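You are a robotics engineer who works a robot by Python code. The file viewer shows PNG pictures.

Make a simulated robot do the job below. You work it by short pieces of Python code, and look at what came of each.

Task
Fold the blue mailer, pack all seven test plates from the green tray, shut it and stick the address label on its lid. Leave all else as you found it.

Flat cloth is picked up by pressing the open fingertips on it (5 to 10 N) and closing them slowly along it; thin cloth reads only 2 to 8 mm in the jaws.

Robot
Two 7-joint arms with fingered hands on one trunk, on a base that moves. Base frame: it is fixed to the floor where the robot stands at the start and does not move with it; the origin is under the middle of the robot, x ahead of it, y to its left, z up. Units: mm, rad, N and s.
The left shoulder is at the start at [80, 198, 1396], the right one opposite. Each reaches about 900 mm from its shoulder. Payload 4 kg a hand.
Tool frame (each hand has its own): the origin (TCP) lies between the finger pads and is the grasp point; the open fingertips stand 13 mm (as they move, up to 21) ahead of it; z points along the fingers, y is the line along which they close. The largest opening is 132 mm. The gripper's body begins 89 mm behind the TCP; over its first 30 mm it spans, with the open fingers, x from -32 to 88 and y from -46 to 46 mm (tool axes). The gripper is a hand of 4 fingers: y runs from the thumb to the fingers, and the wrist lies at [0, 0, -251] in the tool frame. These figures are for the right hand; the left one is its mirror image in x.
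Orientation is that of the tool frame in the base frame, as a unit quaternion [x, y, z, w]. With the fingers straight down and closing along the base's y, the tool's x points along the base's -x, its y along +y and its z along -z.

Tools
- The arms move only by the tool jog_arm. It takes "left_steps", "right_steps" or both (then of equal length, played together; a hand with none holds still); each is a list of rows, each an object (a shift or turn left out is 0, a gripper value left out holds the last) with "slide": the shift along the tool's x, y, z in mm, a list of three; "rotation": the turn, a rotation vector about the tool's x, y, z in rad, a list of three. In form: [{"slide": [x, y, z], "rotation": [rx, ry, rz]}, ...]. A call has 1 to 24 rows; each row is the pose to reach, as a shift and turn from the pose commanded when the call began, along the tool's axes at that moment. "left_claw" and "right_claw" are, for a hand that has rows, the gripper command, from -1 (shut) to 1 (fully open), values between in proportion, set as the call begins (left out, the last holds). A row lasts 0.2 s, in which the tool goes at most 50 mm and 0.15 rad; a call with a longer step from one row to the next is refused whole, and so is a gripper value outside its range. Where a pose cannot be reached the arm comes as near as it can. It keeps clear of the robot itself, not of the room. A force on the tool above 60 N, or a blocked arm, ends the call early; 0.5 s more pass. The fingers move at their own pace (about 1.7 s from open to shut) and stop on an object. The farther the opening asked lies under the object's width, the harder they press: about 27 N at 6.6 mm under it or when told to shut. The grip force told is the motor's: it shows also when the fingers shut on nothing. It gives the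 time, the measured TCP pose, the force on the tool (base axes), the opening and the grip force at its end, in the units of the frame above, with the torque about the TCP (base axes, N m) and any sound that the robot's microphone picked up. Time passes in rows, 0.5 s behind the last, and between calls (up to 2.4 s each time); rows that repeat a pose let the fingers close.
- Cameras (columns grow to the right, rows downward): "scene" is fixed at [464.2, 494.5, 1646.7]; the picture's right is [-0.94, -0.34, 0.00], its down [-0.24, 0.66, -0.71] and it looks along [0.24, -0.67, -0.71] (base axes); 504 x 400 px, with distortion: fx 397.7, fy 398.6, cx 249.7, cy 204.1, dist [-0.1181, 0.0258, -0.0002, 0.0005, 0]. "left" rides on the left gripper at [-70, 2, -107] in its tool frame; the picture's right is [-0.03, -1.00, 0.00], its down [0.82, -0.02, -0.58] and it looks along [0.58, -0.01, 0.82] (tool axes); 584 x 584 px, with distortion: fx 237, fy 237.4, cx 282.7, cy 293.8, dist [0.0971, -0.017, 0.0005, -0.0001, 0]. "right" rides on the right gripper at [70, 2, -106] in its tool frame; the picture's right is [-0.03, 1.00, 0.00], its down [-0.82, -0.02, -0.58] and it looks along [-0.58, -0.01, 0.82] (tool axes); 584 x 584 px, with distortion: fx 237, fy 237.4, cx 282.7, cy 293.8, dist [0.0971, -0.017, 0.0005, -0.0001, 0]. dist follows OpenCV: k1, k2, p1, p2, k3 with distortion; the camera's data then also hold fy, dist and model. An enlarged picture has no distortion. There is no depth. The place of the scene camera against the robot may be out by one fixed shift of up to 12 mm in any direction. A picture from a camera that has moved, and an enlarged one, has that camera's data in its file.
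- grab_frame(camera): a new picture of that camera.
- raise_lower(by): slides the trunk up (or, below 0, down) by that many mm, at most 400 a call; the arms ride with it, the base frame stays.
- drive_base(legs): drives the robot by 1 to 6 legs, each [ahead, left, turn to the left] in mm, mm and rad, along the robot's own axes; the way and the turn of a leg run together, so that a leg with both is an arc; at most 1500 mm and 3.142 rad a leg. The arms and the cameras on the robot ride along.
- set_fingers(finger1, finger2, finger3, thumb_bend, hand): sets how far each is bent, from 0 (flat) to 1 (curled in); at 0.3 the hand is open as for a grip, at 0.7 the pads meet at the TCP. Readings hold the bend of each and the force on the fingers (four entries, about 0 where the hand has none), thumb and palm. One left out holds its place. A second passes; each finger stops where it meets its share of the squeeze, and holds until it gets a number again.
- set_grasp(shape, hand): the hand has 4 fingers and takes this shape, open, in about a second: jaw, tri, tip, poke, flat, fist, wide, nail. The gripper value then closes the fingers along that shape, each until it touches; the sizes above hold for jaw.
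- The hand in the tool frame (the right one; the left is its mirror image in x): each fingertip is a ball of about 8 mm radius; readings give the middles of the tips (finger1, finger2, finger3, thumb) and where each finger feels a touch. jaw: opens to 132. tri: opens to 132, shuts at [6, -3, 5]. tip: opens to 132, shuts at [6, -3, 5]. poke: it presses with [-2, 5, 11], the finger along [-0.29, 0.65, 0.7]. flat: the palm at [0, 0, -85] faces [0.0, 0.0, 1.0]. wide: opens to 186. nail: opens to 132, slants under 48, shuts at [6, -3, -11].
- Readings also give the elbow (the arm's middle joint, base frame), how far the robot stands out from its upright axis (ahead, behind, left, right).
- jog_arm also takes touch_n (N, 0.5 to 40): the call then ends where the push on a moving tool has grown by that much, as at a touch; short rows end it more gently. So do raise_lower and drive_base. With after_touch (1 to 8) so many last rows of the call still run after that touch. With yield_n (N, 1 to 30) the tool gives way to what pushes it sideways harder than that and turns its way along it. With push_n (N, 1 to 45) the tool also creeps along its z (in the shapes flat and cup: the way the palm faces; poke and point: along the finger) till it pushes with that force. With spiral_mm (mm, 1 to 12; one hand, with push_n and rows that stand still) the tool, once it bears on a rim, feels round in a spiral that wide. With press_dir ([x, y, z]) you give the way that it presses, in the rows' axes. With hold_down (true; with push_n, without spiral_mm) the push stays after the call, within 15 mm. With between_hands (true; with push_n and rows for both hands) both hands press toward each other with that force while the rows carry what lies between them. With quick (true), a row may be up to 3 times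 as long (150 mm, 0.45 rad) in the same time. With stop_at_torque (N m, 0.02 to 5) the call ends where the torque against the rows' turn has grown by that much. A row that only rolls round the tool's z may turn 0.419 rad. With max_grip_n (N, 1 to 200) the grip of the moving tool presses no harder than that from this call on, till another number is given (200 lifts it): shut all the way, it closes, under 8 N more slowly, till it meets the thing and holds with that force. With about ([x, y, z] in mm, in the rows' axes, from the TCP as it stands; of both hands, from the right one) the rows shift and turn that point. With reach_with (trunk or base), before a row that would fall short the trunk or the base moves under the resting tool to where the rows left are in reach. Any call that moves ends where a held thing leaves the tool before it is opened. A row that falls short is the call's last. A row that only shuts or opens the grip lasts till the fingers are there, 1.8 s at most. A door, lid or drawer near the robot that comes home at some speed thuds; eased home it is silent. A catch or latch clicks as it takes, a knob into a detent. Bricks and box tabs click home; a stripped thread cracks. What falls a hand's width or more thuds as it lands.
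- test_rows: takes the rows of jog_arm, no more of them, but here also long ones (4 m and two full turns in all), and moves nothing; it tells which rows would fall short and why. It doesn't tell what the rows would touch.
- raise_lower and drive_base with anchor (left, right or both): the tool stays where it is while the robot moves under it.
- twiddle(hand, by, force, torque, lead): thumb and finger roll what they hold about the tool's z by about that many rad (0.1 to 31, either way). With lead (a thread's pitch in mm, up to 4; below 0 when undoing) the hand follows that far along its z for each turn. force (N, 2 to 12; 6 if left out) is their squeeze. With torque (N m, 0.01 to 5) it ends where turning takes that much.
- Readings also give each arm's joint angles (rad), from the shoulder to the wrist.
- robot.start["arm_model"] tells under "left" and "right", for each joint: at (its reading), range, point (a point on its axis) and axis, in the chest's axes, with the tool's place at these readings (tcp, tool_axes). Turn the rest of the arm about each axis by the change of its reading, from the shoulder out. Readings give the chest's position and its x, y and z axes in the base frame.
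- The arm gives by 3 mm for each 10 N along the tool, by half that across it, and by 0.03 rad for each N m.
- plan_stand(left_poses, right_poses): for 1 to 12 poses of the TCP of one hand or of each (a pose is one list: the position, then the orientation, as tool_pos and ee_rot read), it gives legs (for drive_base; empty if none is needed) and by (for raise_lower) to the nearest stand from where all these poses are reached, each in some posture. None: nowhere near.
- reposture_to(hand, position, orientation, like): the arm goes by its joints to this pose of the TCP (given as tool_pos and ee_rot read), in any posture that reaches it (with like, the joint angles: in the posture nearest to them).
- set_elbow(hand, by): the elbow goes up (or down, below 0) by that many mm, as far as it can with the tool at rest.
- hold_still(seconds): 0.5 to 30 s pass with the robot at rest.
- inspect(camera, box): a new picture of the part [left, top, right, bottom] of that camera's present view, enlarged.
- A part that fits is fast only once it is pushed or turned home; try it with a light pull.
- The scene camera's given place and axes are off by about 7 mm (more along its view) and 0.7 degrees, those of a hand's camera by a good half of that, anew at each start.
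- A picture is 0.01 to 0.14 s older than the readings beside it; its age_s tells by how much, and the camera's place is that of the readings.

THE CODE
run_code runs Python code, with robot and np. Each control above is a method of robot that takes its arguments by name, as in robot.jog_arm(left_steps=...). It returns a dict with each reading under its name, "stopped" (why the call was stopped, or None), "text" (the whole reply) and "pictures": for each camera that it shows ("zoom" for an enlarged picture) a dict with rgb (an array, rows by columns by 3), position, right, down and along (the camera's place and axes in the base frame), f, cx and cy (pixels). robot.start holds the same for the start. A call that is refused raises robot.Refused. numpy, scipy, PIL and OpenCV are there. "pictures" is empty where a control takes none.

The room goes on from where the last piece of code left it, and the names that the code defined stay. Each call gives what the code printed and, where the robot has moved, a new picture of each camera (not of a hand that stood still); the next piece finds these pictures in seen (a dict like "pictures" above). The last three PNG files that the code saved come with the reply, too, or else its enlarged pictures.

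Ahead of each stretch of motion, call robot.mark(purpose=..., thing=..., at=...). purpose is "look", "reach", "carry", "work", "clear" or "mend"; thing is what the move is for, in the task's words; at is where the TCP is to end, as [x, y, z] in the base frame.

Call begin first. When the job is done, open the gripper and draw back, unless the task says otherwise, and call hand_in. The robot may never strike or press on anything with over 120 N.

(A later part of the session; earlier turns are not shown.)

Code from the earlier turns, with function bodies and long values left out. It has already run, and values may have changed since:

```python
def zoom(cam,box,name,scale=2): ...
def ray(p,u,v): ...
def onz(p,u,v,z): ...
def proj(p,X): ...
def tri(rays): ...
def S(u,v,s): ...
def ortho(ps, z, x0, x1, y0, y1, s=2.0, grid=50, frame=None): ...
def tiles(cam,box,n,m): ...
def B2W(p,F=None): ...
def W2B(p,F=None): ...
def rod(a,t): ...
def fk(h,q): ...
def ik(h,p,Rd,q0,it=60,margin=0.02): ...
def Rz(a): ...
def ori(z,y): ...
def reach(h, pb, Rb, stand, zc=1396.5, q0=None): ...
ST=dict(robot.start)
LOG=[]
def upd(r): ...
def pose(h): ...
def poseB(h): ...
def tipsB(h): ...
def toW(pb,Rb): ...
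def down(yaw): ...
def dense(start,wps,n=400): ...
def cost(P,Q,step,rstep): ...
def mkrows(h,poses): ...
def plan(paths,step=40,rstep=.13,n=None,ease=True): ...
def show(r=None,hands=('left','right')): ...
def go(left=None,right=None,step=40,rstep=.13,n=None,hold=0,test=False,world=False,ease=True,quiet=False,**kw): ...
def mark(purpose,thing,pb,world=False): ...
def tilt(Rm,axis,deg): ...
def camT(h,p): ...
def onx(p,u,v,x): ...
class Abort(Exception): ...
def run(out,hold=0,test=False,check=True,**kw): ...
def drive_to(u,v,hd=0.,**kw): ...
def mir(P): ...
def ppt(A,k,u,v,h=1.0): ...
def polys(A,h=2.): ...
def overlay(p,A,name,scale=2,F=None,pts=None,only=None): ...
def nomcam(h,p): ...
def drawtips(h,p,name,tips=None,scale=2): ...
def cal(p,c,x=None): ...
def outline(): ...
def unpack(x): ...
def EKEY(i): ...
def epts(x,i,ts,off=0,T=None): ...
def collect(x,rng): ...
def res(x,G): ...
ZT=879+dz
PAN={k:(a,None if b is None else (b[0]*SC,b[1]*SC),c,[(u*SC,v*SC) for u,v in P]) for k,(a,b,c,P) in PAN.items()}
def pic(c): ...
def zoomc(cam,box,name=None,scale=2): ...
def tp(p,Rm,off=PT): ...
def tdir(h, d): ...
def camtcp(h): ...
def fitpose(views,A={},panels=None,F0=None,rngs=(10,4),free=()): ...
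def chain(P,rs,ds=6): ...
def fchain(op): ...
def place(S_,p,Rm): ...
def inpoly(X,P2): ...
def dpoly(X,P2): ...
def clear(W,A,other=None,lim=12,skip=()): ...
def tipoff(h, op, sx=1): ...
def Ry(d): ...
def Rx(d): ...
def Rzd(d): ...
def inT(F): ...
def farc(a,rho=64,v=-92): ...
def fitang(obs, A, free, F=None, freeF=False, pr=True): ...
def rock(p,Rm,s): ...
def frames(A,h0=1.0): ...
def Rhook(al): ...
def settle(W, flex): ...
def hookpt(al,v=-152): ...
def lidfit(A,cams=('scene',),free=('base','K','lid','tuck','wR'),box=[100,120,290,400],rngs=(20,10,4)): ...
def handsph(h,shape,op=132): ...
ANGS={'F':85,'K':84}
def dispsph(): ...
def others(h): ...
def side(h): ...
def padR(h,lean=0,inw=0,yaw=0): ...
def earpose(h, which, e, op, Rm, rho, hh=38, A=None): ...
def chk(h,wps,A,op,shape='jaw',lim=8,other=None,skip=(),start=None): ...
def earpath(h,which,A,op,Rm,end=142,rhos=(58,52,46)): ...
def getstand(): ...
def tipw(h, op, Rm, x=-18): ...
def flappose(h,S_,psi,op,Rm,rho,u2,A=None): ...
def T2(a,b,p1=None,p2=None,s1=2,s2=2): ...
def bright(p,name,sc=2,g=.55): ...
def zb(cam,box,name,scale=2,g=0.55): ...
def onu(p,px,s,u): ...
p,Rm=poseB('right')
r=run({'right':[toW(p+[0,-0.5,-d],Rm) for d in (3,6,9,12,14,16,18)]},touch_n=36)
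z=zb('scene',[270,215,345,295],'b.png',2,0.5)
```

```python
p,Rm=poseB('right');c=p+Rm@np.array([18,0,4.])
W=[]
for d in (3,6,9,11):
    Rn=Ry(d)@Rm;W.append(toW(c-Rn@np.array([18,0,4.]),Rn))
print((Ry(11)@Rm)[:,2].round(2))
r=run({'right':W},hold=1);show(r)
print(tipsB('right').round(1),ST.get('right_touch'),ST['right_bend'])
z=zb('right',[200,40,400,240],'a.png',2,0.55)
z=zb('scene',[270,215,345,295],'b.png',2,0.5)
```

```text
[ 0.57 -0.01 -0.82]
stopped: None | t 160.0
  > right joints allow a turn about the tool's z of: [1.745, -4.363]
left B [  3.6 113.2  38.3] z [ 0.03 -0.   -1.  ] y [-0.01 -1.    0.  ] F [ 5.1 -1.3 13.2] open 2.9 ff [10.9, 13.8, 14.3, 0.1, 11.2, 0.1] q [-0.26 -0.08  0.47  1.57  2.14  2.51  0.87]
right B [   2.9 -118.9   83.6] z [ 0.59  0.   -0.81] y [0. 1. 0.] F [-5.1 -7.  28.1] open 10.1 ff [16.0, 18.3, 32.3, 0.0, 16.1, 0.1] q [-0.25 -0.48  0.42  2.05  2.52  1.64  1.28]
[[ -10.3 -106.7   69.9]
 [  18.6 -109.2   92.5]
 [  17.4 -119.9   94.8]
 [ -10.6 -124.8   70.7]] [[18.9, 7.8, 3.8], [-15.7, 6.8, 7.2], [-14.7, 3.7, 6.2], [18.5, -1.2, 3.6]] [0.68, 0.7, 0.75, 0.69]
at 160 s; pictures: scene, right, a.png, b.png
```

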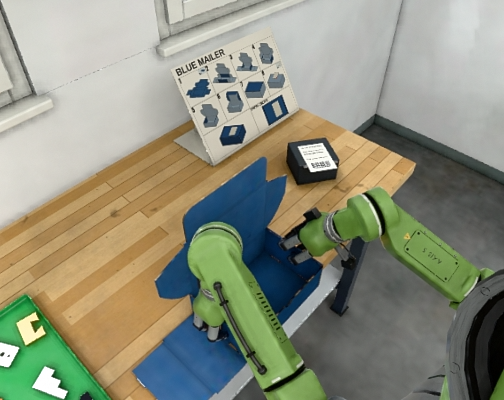

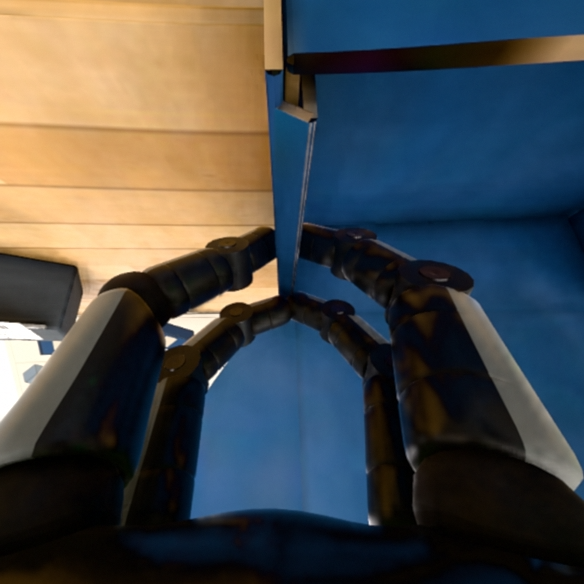

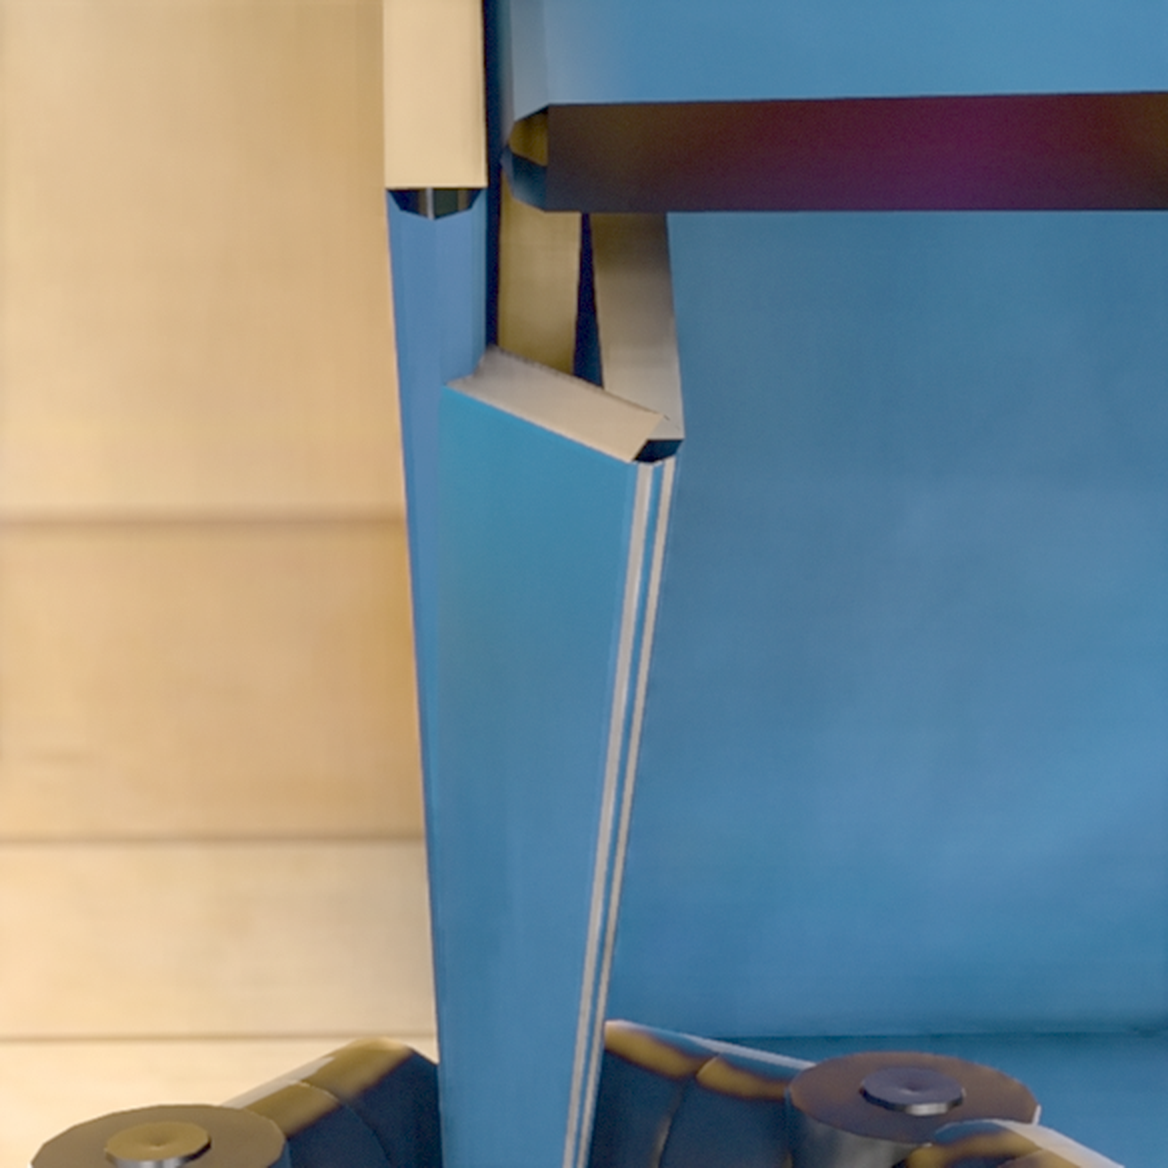

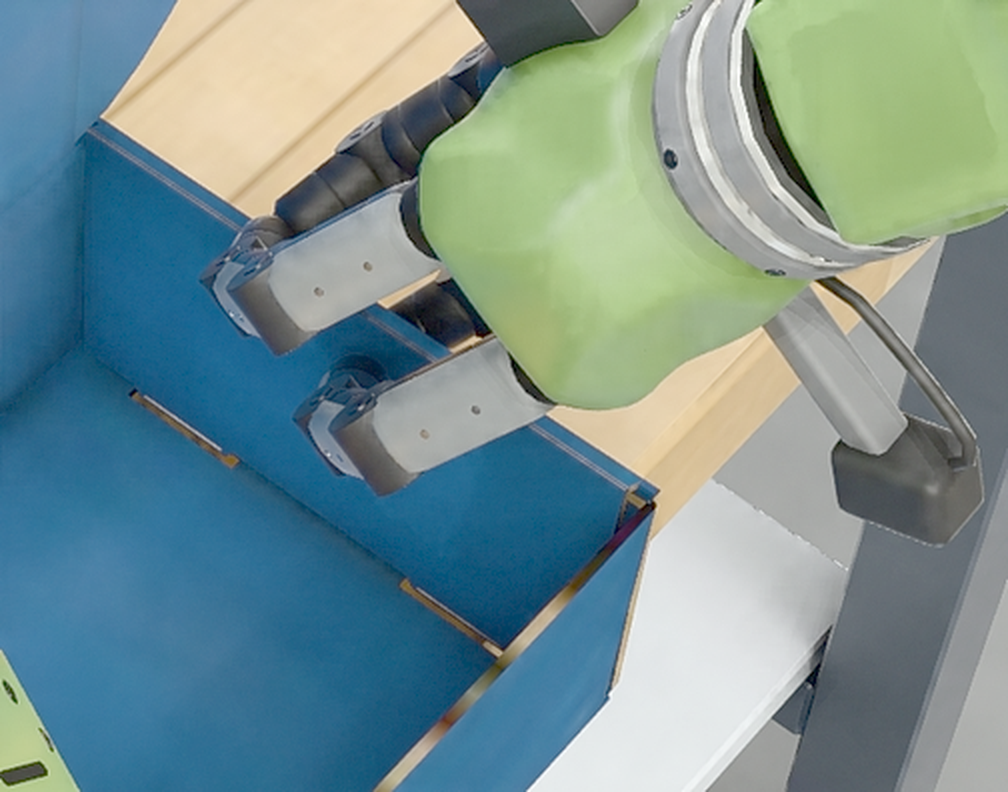

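```python
z=zb('right',[255,20,335,140],'a.png',2,0.55)
zz=zb('scene',[277,250,297,265],'b.png',2,0.45)
zy=zb('scene',[297,270,311,282],'c.png',2,0.45)
z0=zoomc('right',[200,40,400,240])
P=[onu(z0,px,2,-76) for px in [(450,385),(635,460),(495,345),(662,412),(685,438),(668,213)]]
for q in P:print(q.round(1))
for i,j in((0,1),(2,3),(4,5)):
    d=P[j]-P[i];print(np.degrees(np.arctan2(d[2],d[1])).round(1),np.linalg.norm(d).round(2))
P=[onu(z0,px,2,-79.9) for px in [(385,0),(385,188),(485,188)]];print(np.round(P,1))
```

```text
[ -76.  -115.1   87.2]
[ -76.  -110.2   90.2]
[ -76.  -113.8   85.7]
[ -76.  -109.4   88.4]
[ -76.  -108.8   89.4]
[ -76.  -108.8   80.6]
31.2 5.73
31.5 5.23
-89.7 8.83
[[ -79.9 -116.6   78.4]
 [ -79.9 -116.6   85.8]
 [ -79.9 -114.1   85.9]]
at 160 s; pictures: a.png, b.png, c.png
```

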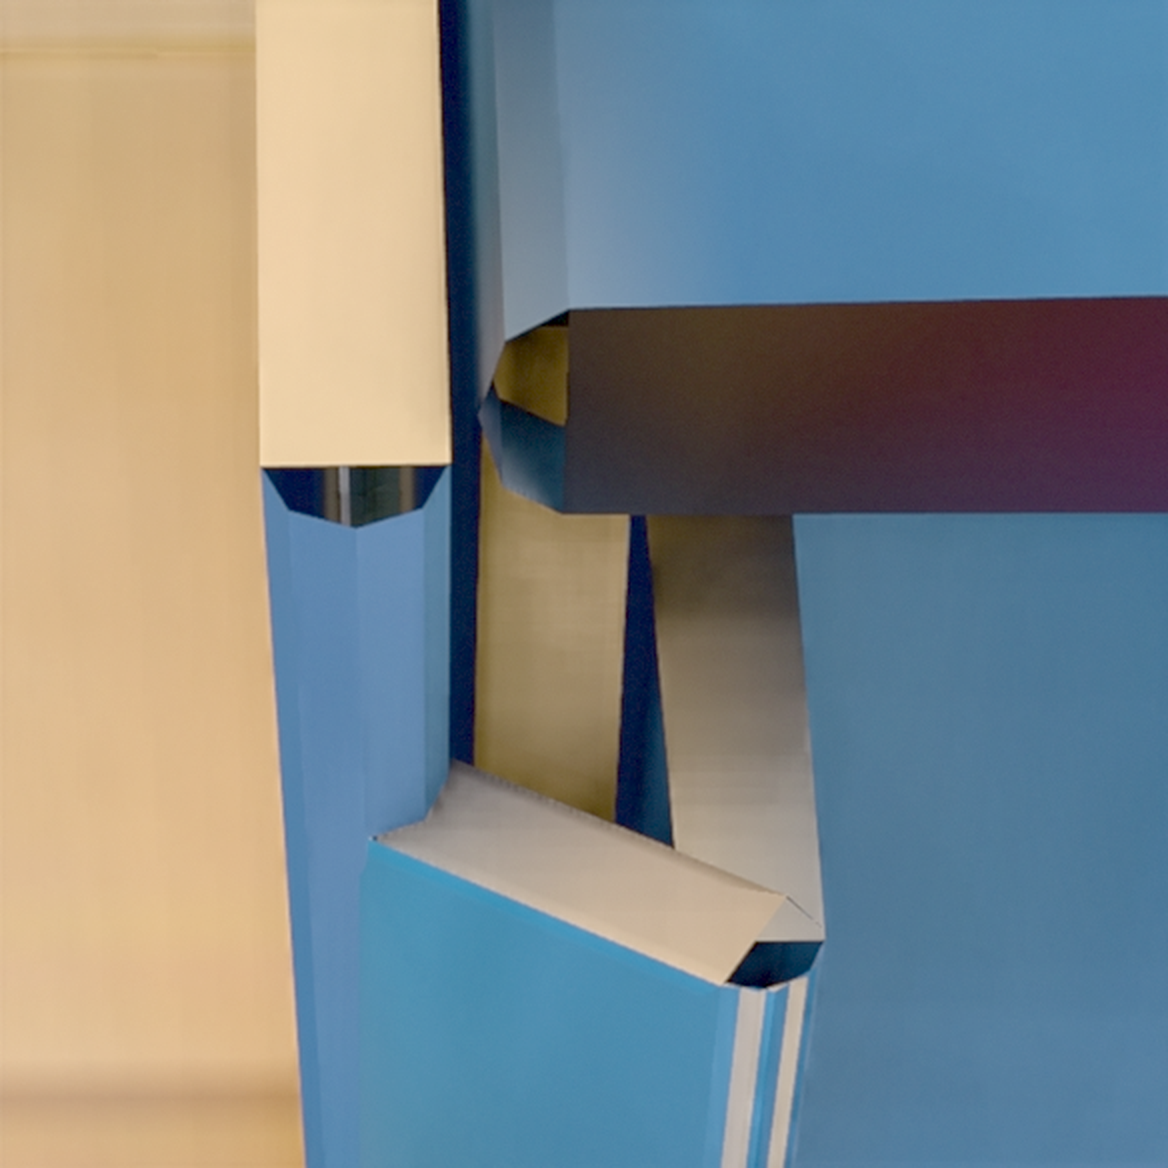

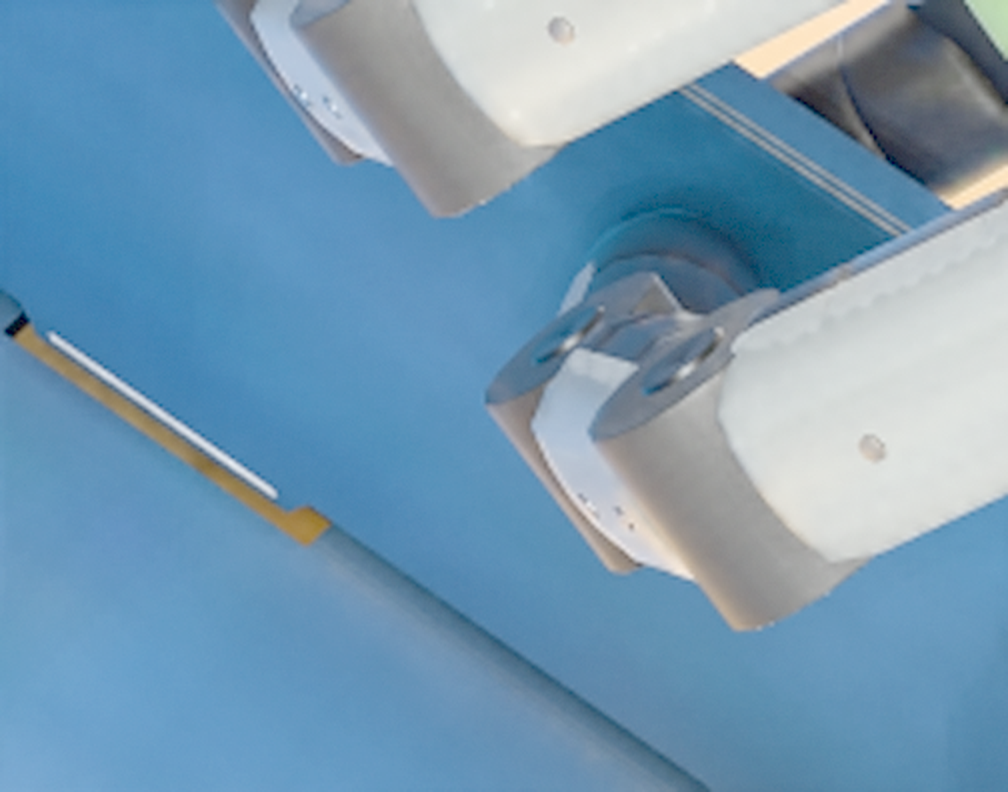

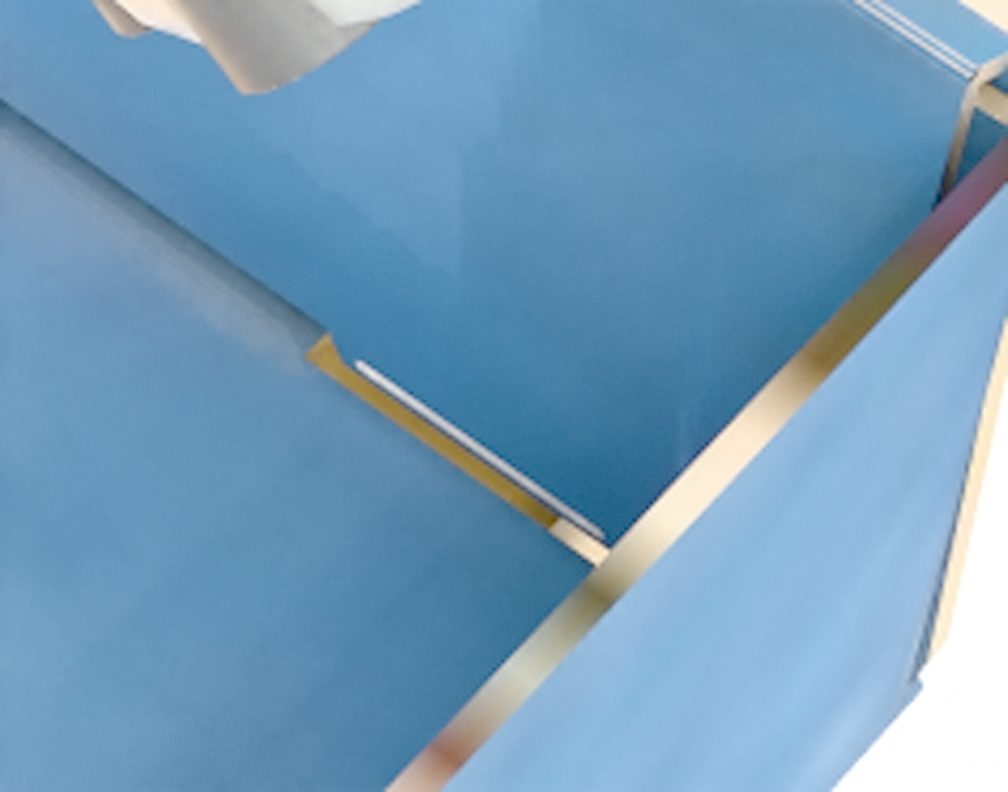

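```python
zz=zb('scene',[276,254,286,263],'a.png',2,0.45)
zs=zoomc('scene',[277,250,297,265])
def ob(p,px,h=2.4,s=2): return W2B(onz(p,*S(*px,s),ZT+h))
for n,px in dict(slot_rear_in=(4,334),slot_front_in=(306,545),slot_front_hid=(330,525),cap_rear=(50,335),cap_front=(276,496),tab_front=(286,512),junc_front=(303,505),edge=(700,785)).items(): print(n,ob(zs,px).round(1))
c=W2B(zs['position']);print('cam',c.round())
print(np.round(PAN['IR'][3],1))
zl=zoomc('left',[0,200,120,400],'b.png',2)
```

```text
slot_rear_in [  57.6 -110.7    2.4]
slot_front_in [  25.2 -110.4    2.4]
slot_front_hid [  25.  -113.3    2.4]
cap_rear [  54.6 -113.2    2.4]
cap_front [  30.1 -112.6    2.4]
tab_front [  28.5 -111.9    2.4]
junc_front [  27.9 -113.4    2.4]
edge [ -13.4 -112.7    2.4]
cam [-286.  358.  770.]
[[ -76.  -207.2]
 [ -73.  -286.2]
 [ -56.2 -286.2]
 [ -54.3 -289.1]
 [ -28.6 -289.1]
 [ -26.6 -286.2]
 [  26.6 -286.2]
 [  28.6 -289.1]
 [  54.3 -289.1]
 [  56.2 -286.2]
 [  73.  -286.2]
 [  76.  -207.2]]
at 160 s; pictures: a.png, b.png
```

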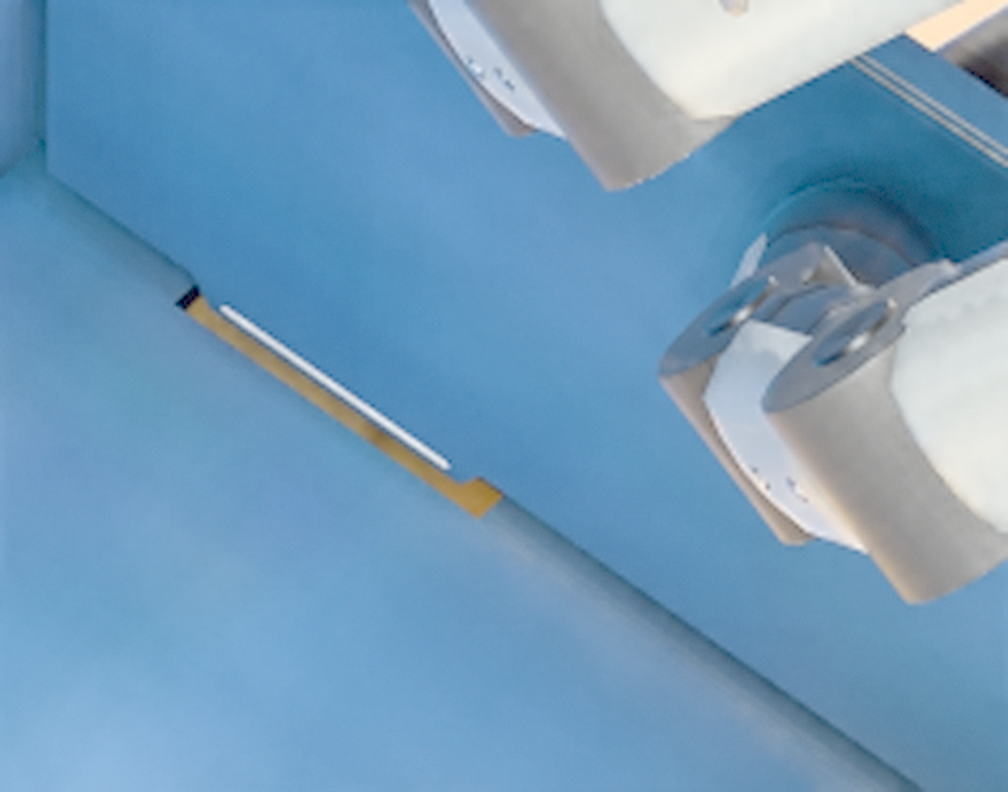

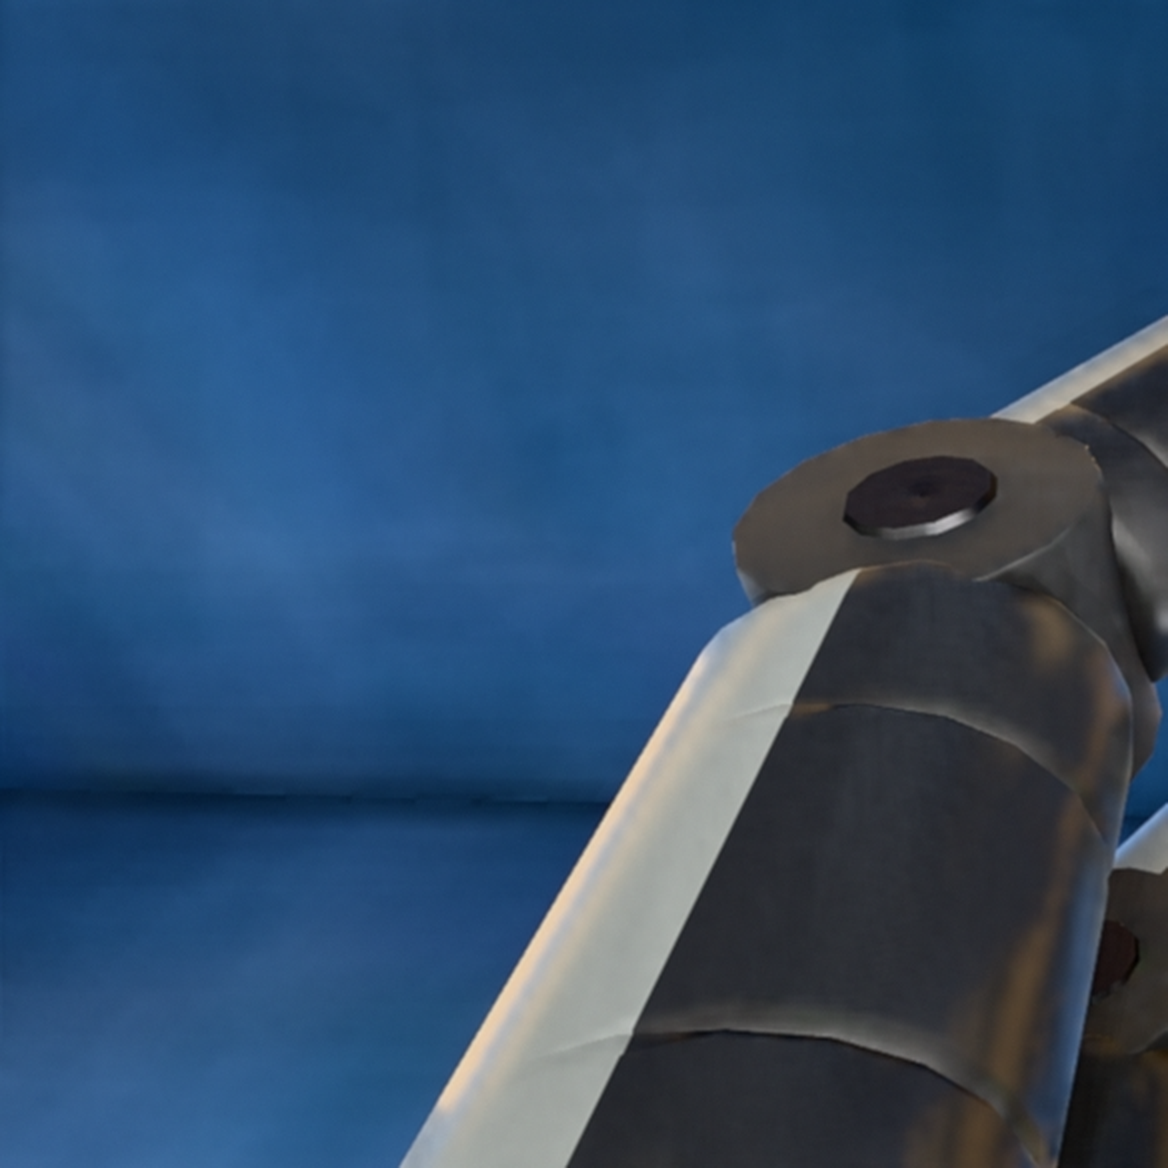

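```python
za=zb('scene',[272,222,284,234],'a.png',2,0.45)
zs=zoomc('scene',[130,140,350,400])
A=dict(ANGS,SR=90.5,rR=59,IR=121)
f_,a_=fitpose([zs],A,panels=('lid','tuck','wL','wR','IL','SL'),free=('K','lid','wL','wR','tuck'))
overlay(zs,a_,'b.png',2.4,F=f_)
zl=zb('left',[200,400,340,500],'c.png',1.6,0.5)
```

```text
fit 7 edges rms 0.18 shift [2.6 0.8] turn deg -0.94 {'K': np.float64(89.9), 'lid': np.float64(1.0), 'wL': np.float64(0.2), 'wR': np.float64(-1.7), 'tuck': np.float64(2.8)}
at 160 s; pictures: a.png, b.png, c.png
```

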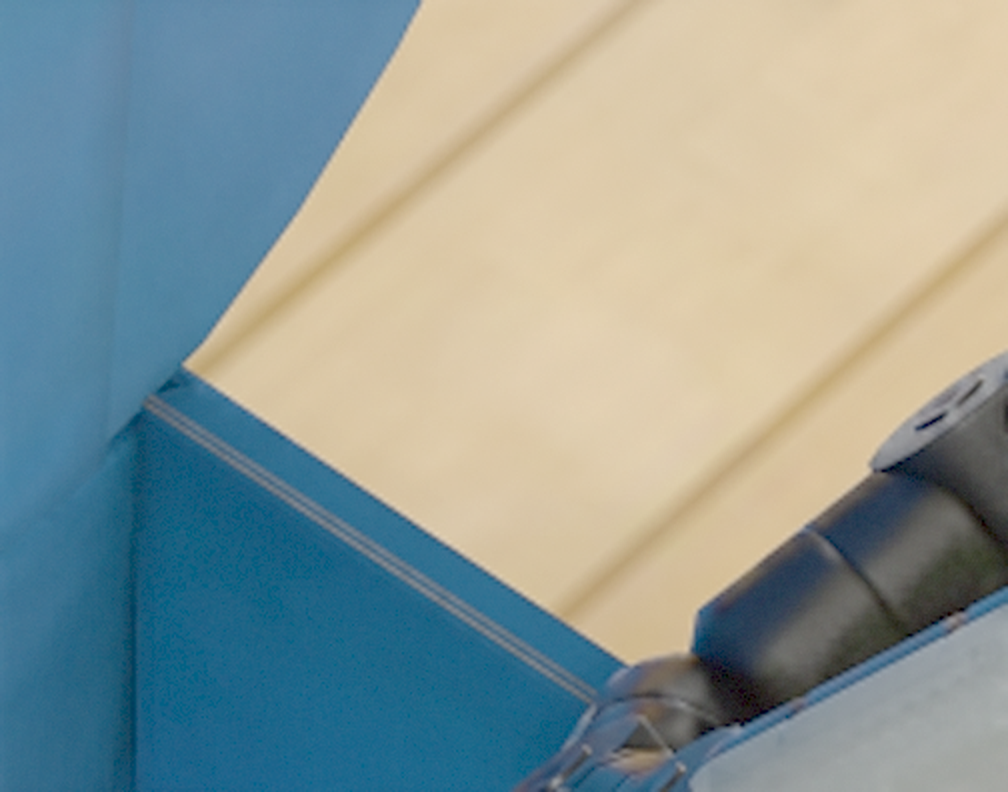

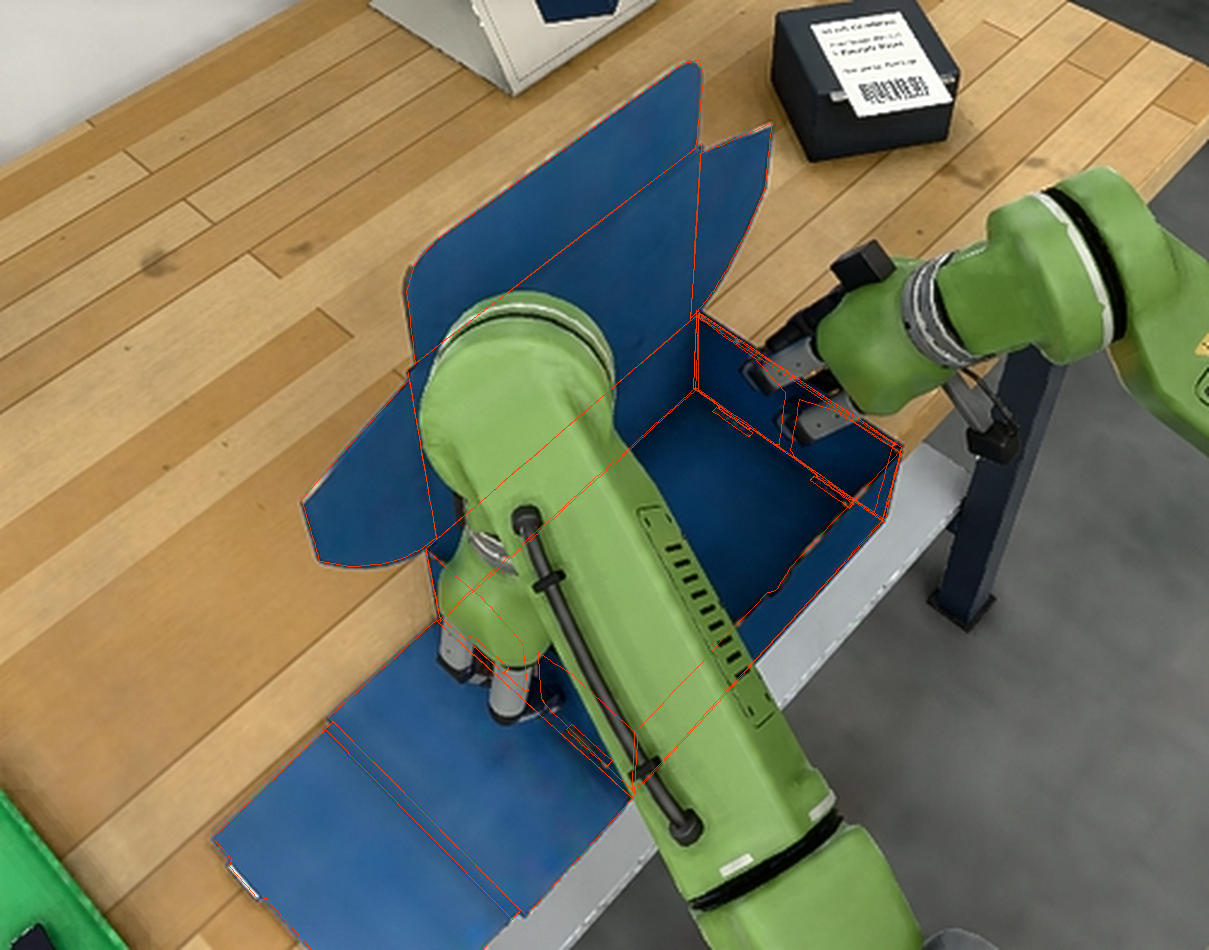

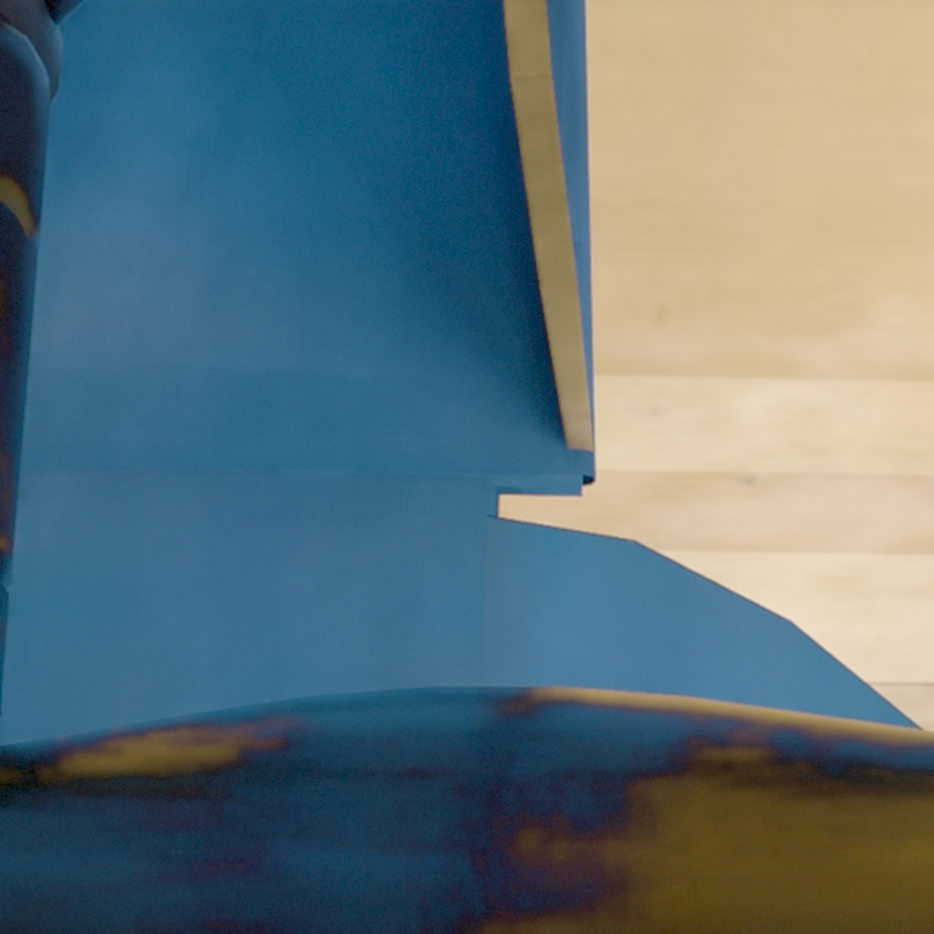

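```python
import re
ks=set()
for r in LOG:
    for l in r['text'].split('\n'):
        ks.add(l.split(':')[0][:60])
print(sorted(ks))
print([ (r.get('time'),l) for r in LOG for l in r['text'].split('\n') if re.search('click|sound|hear|thud|crack',l)])
z=zb('scene',[197,100,223,130],'a.png',2,0.9)
z=zb('scene',[168,25,302,168],'b.png',2.6,1)
z=zb('scene',[217,120,249,148],'c.png',2,0.6)
```

```text
['chest axes', 'chest position', "left joints allow a turn about the tool's z of", 'left_bend', 'left_ee_rot', 'left_elbow', 'left_finger forces', 'left_fingertips', 'left_force', 'left_gripper_force', 'left_joint angles', 'left_mean force', 'left_moment', 'left_opening', 'left_shape', 'left_still pressing with', 'left_tool_pos', 'left_touch', 'right hand out of reach, approached as far as the arm can', "right joints allow a turn about the tool's z of", 'right_bend', 'right_ee_rot', 'right_elbow', 'right_finger forces', 'right_fingertips', 'right_force', 'right_gripper_force', 'right_joint angles', 'right_mean force', 'right_moment', 'right_opening', 'right_shape', 'right_still pressing with', 'right_tool_pos', 'right_touch', 'robot x, y, heading', 'stands out', 'stopped in row 6 (right hand)', 'time', 'trunk travel left (down, up)']
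[]
at 160 s; pictures: a.png, b.png, c.png
```

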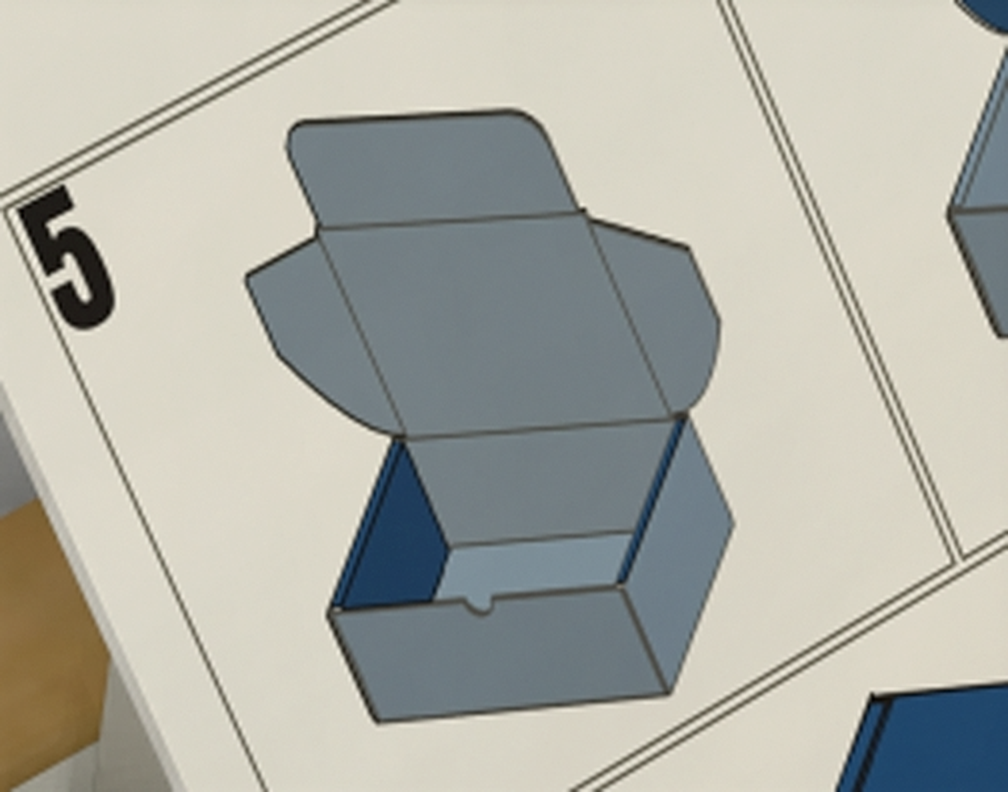

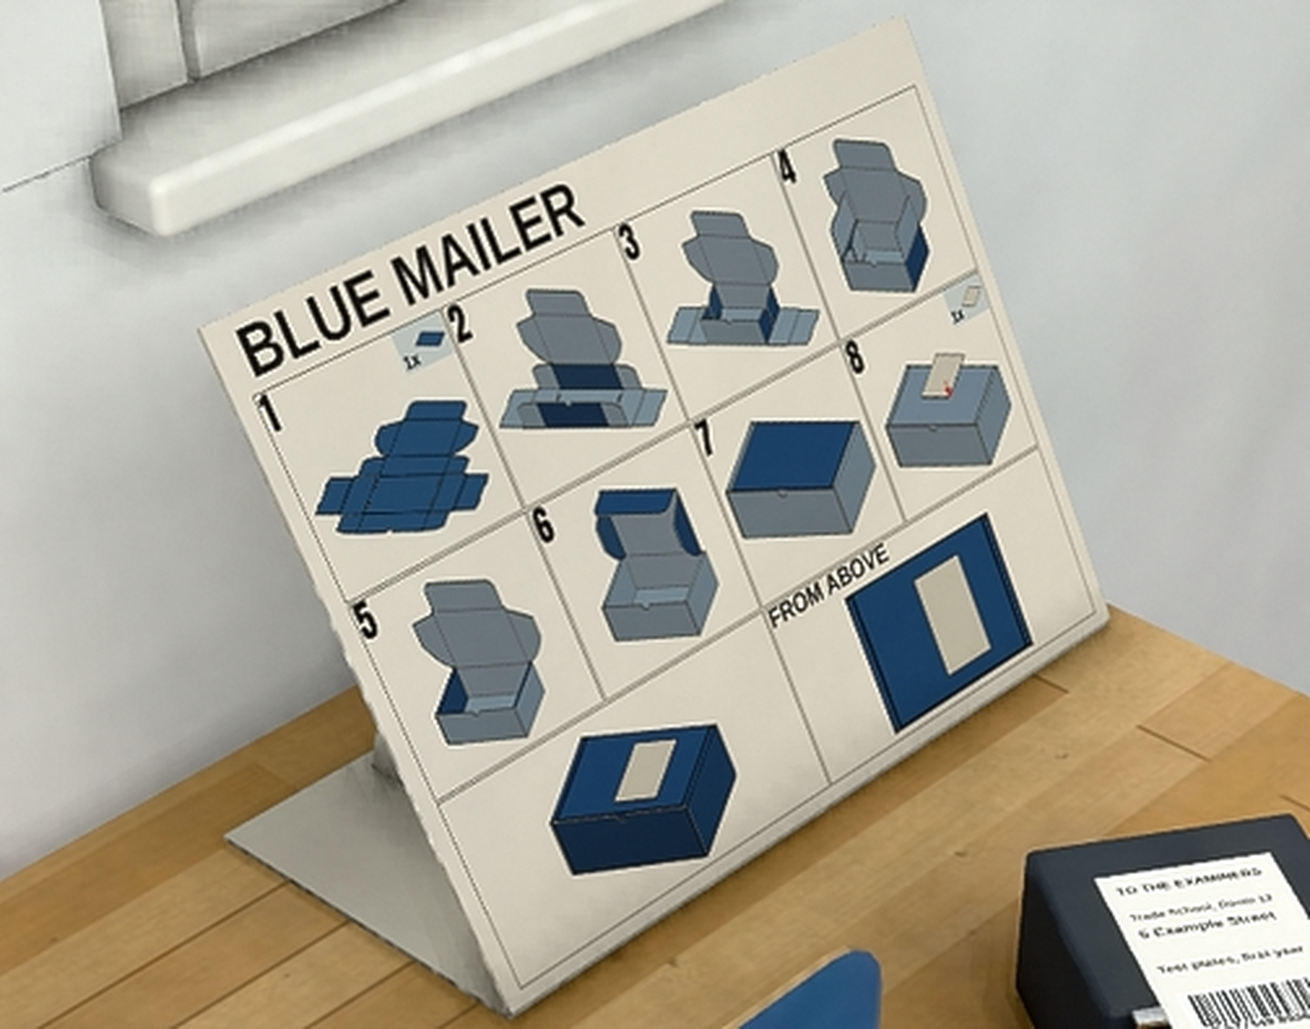

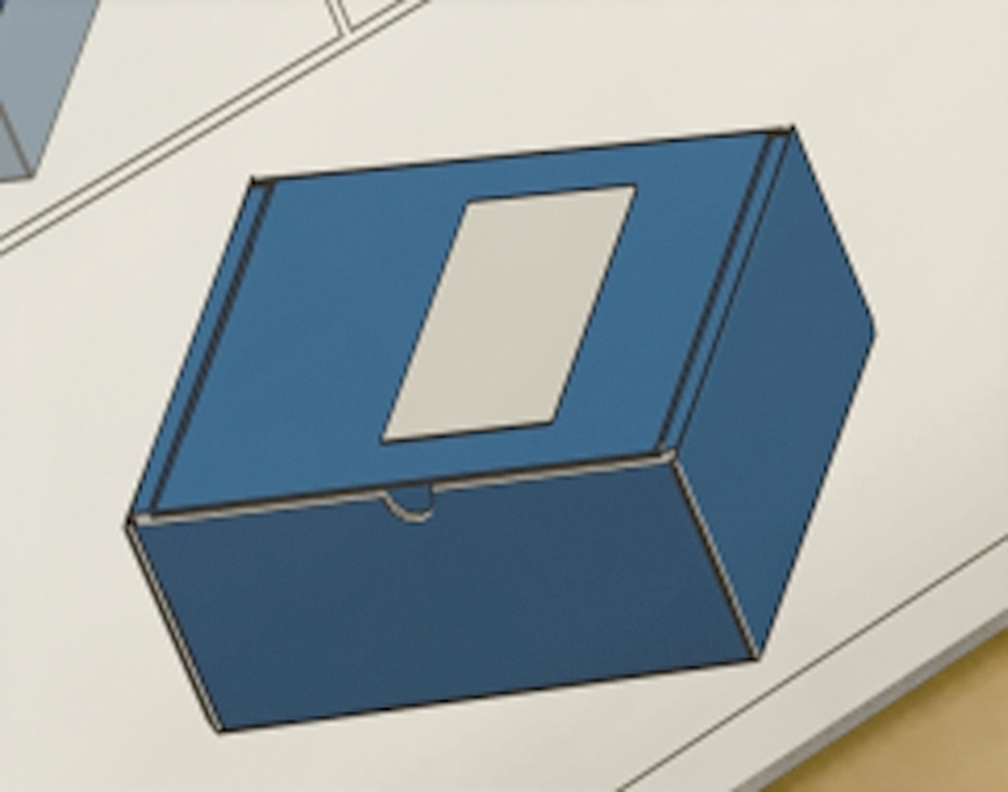

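```python
def rollang(show_=True,name='a.png'):
    q=pic('right');uv=proj(q,B2W(np.array([[-76,-115,85.]])))[0]
    bx=np.clip([uv[0]-45,uv[1]-45,uv[0]+45,uv[1]+45],0,584)
    return zb('right',bx,name,2,0.55)
p,Rm=poseB('right')
mark('work','right inner flap: tabs into the slots',p+[0,0,-3])
r=upd(robot.set_fingers(finger1=0.662,hand='right'));show(r)
print(tipsB('right').round(1),ST.get('right_touch'),ST['right_bend'])
z=rollang();zy=zb('scene',[276,254,312,284],'b.png',2,0.45)
```

```text
stopped: None | t 161.3
left B [  3.8 112.3  37.7] z [ 0.03 -0.   -1.  ] y [-0.01 -1.    0.  ] F [ 4.2 -1.5 15.4] open 2.9 ff [11.0, 13.8, 14.4, 0.0, 11.3, 0.0] q [-0.26 -0.08  0.47  1.57  2.14  2.51  0.87]
right B [   2.6 -120.7   83.1] z [ 0.59 -0.   -0.81] y [-0.  1. -0.] F [ -3.4 -12.8  26.3] open 5.4 ff [3.3, 13.9, 17.5, 0.1, 15.2, 0.0] q [-0.24 -0.48  0.42  2.04  2.53  1.64  1.26]
[[  -9.5 -103.8   69.1]
 [  17.8 -109.1   92.2]
 [  15.3 -120.1   96.4]
 [ -10.6 -123.7   70.5]] [[18.6, 10.6, 4.0], [-16.1, 9.5, 6.5], [-15.3, 5.7, 4.0], [18.4, 2.4, 1.8]] [0.65, 0.69, 0.76, 0.71]
at 161 s; pictures: scene, right, a.png, b.png
```

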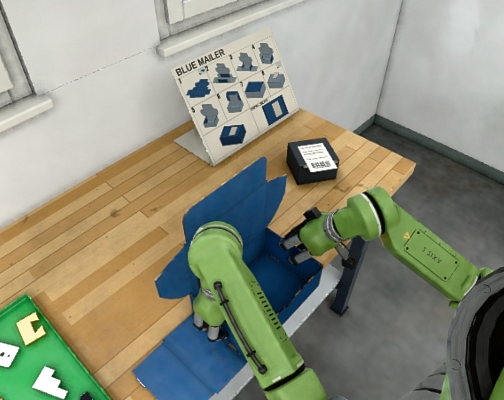

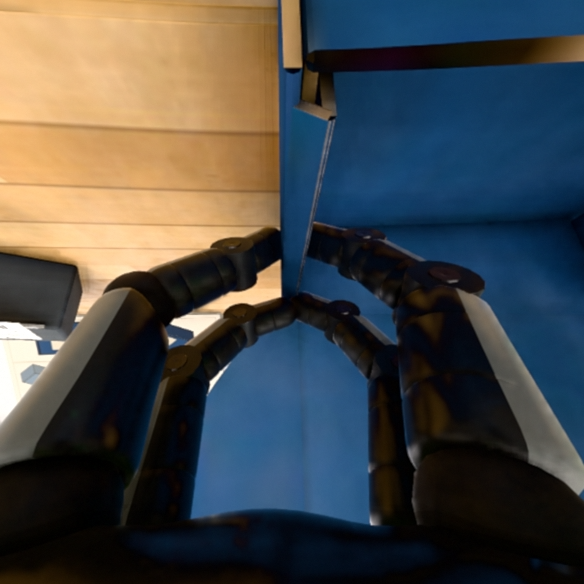

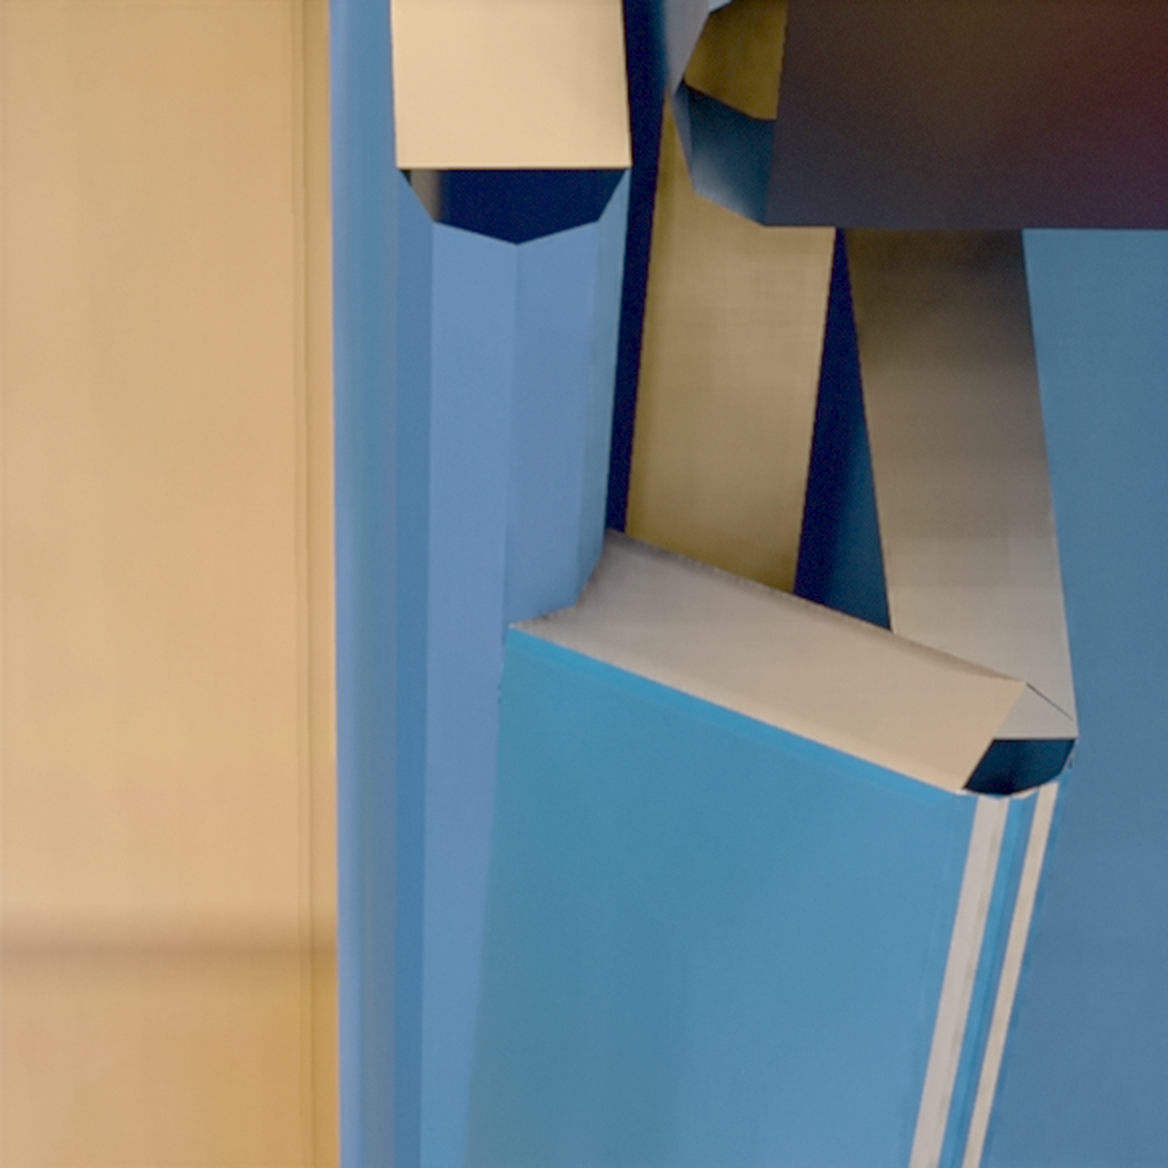

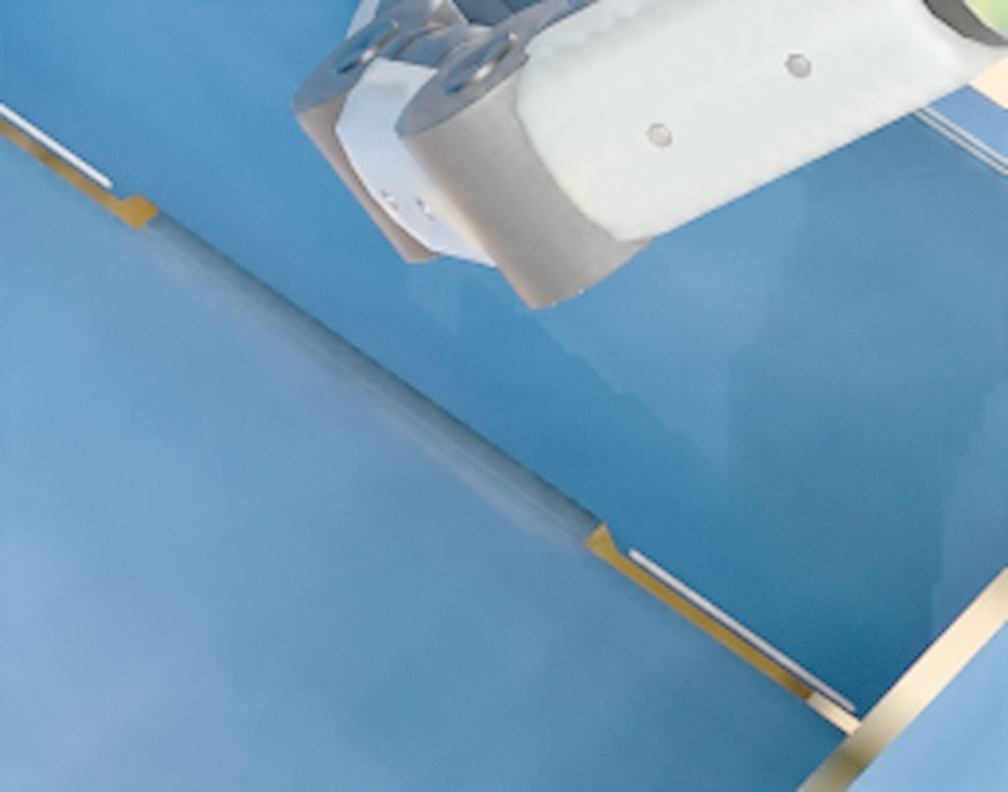

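```python
def rollmeas(z,a,b):
    P=[onu(z,px,2,-76) for px in (a,b)];d=P[1]-P[0];return round(90-np.degrees(np.arctan2(d[2],d[1])),1),round(np.linalg.norm(d),2)
print('r before',rollmeas(z,(510,626),(962,792)))
p,Rm=poseB('right')
r=run({'right':[toW(p+[0,dv,-d],Rm) for dv,d in ((-1,2),(-2,4),(-2.5,6),(-2.5,8),(-2.5,10),(-2.5,12),(-2.5,13))]},hold=1,touch_n=26);show(r)
print(tipsB('right').round(1),ST.get('right_touch'),ST['right_bend'])
z=rollang();zy=zb('scene',[276,254,312,284],'b.png',2,0.45)
```

```text
r before (np.float64(61.3), np.float64(6.07))
stopped: None | t 163.0
  > right joints allow a turn about the tool's z of: [1.745, -4.363]
left B [  2.7 112.2  38.3] z [ 0.03  0.   -1.  ] y [-0.01 -1.   -0.  ] F [ 8.4 -1.1 13.6] open 2.9 ff [11.1, 13.2, 13.6, 0.0, 11.4, 0.1] q [-0.26 -0.07  0.47  1.57  2.14  2.51  0.87]
right B [   4.4 -122.8   79.8] z [ 0.6   0.01 -0.8 ] y [-0.    1.    0.01] F [ -4.  -10.5  46.3] open 4.3 ff [9.5, 13.9, 19.9, 0.0, 20.5, 0.0] q [-0.22 -0.48  0.41  2.04  2.56  1.6   1.27]
[[  -7.6 -105.8   65.8]
 [  19.9 -108.2   89.3]
 [  15.9 -121.4   94.3]
 [ -10.  -123.7   68.3]] [[19.0, 11.9, 2.8], [-15.9, 11.0, 4.9], [-14.3, 7.1, 3.1], [18.3, 2.4, 0.2]] [0.65, 0.68, 0.77, 0.71]
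at 163 s; pictures: scene, a.png, b.png
```

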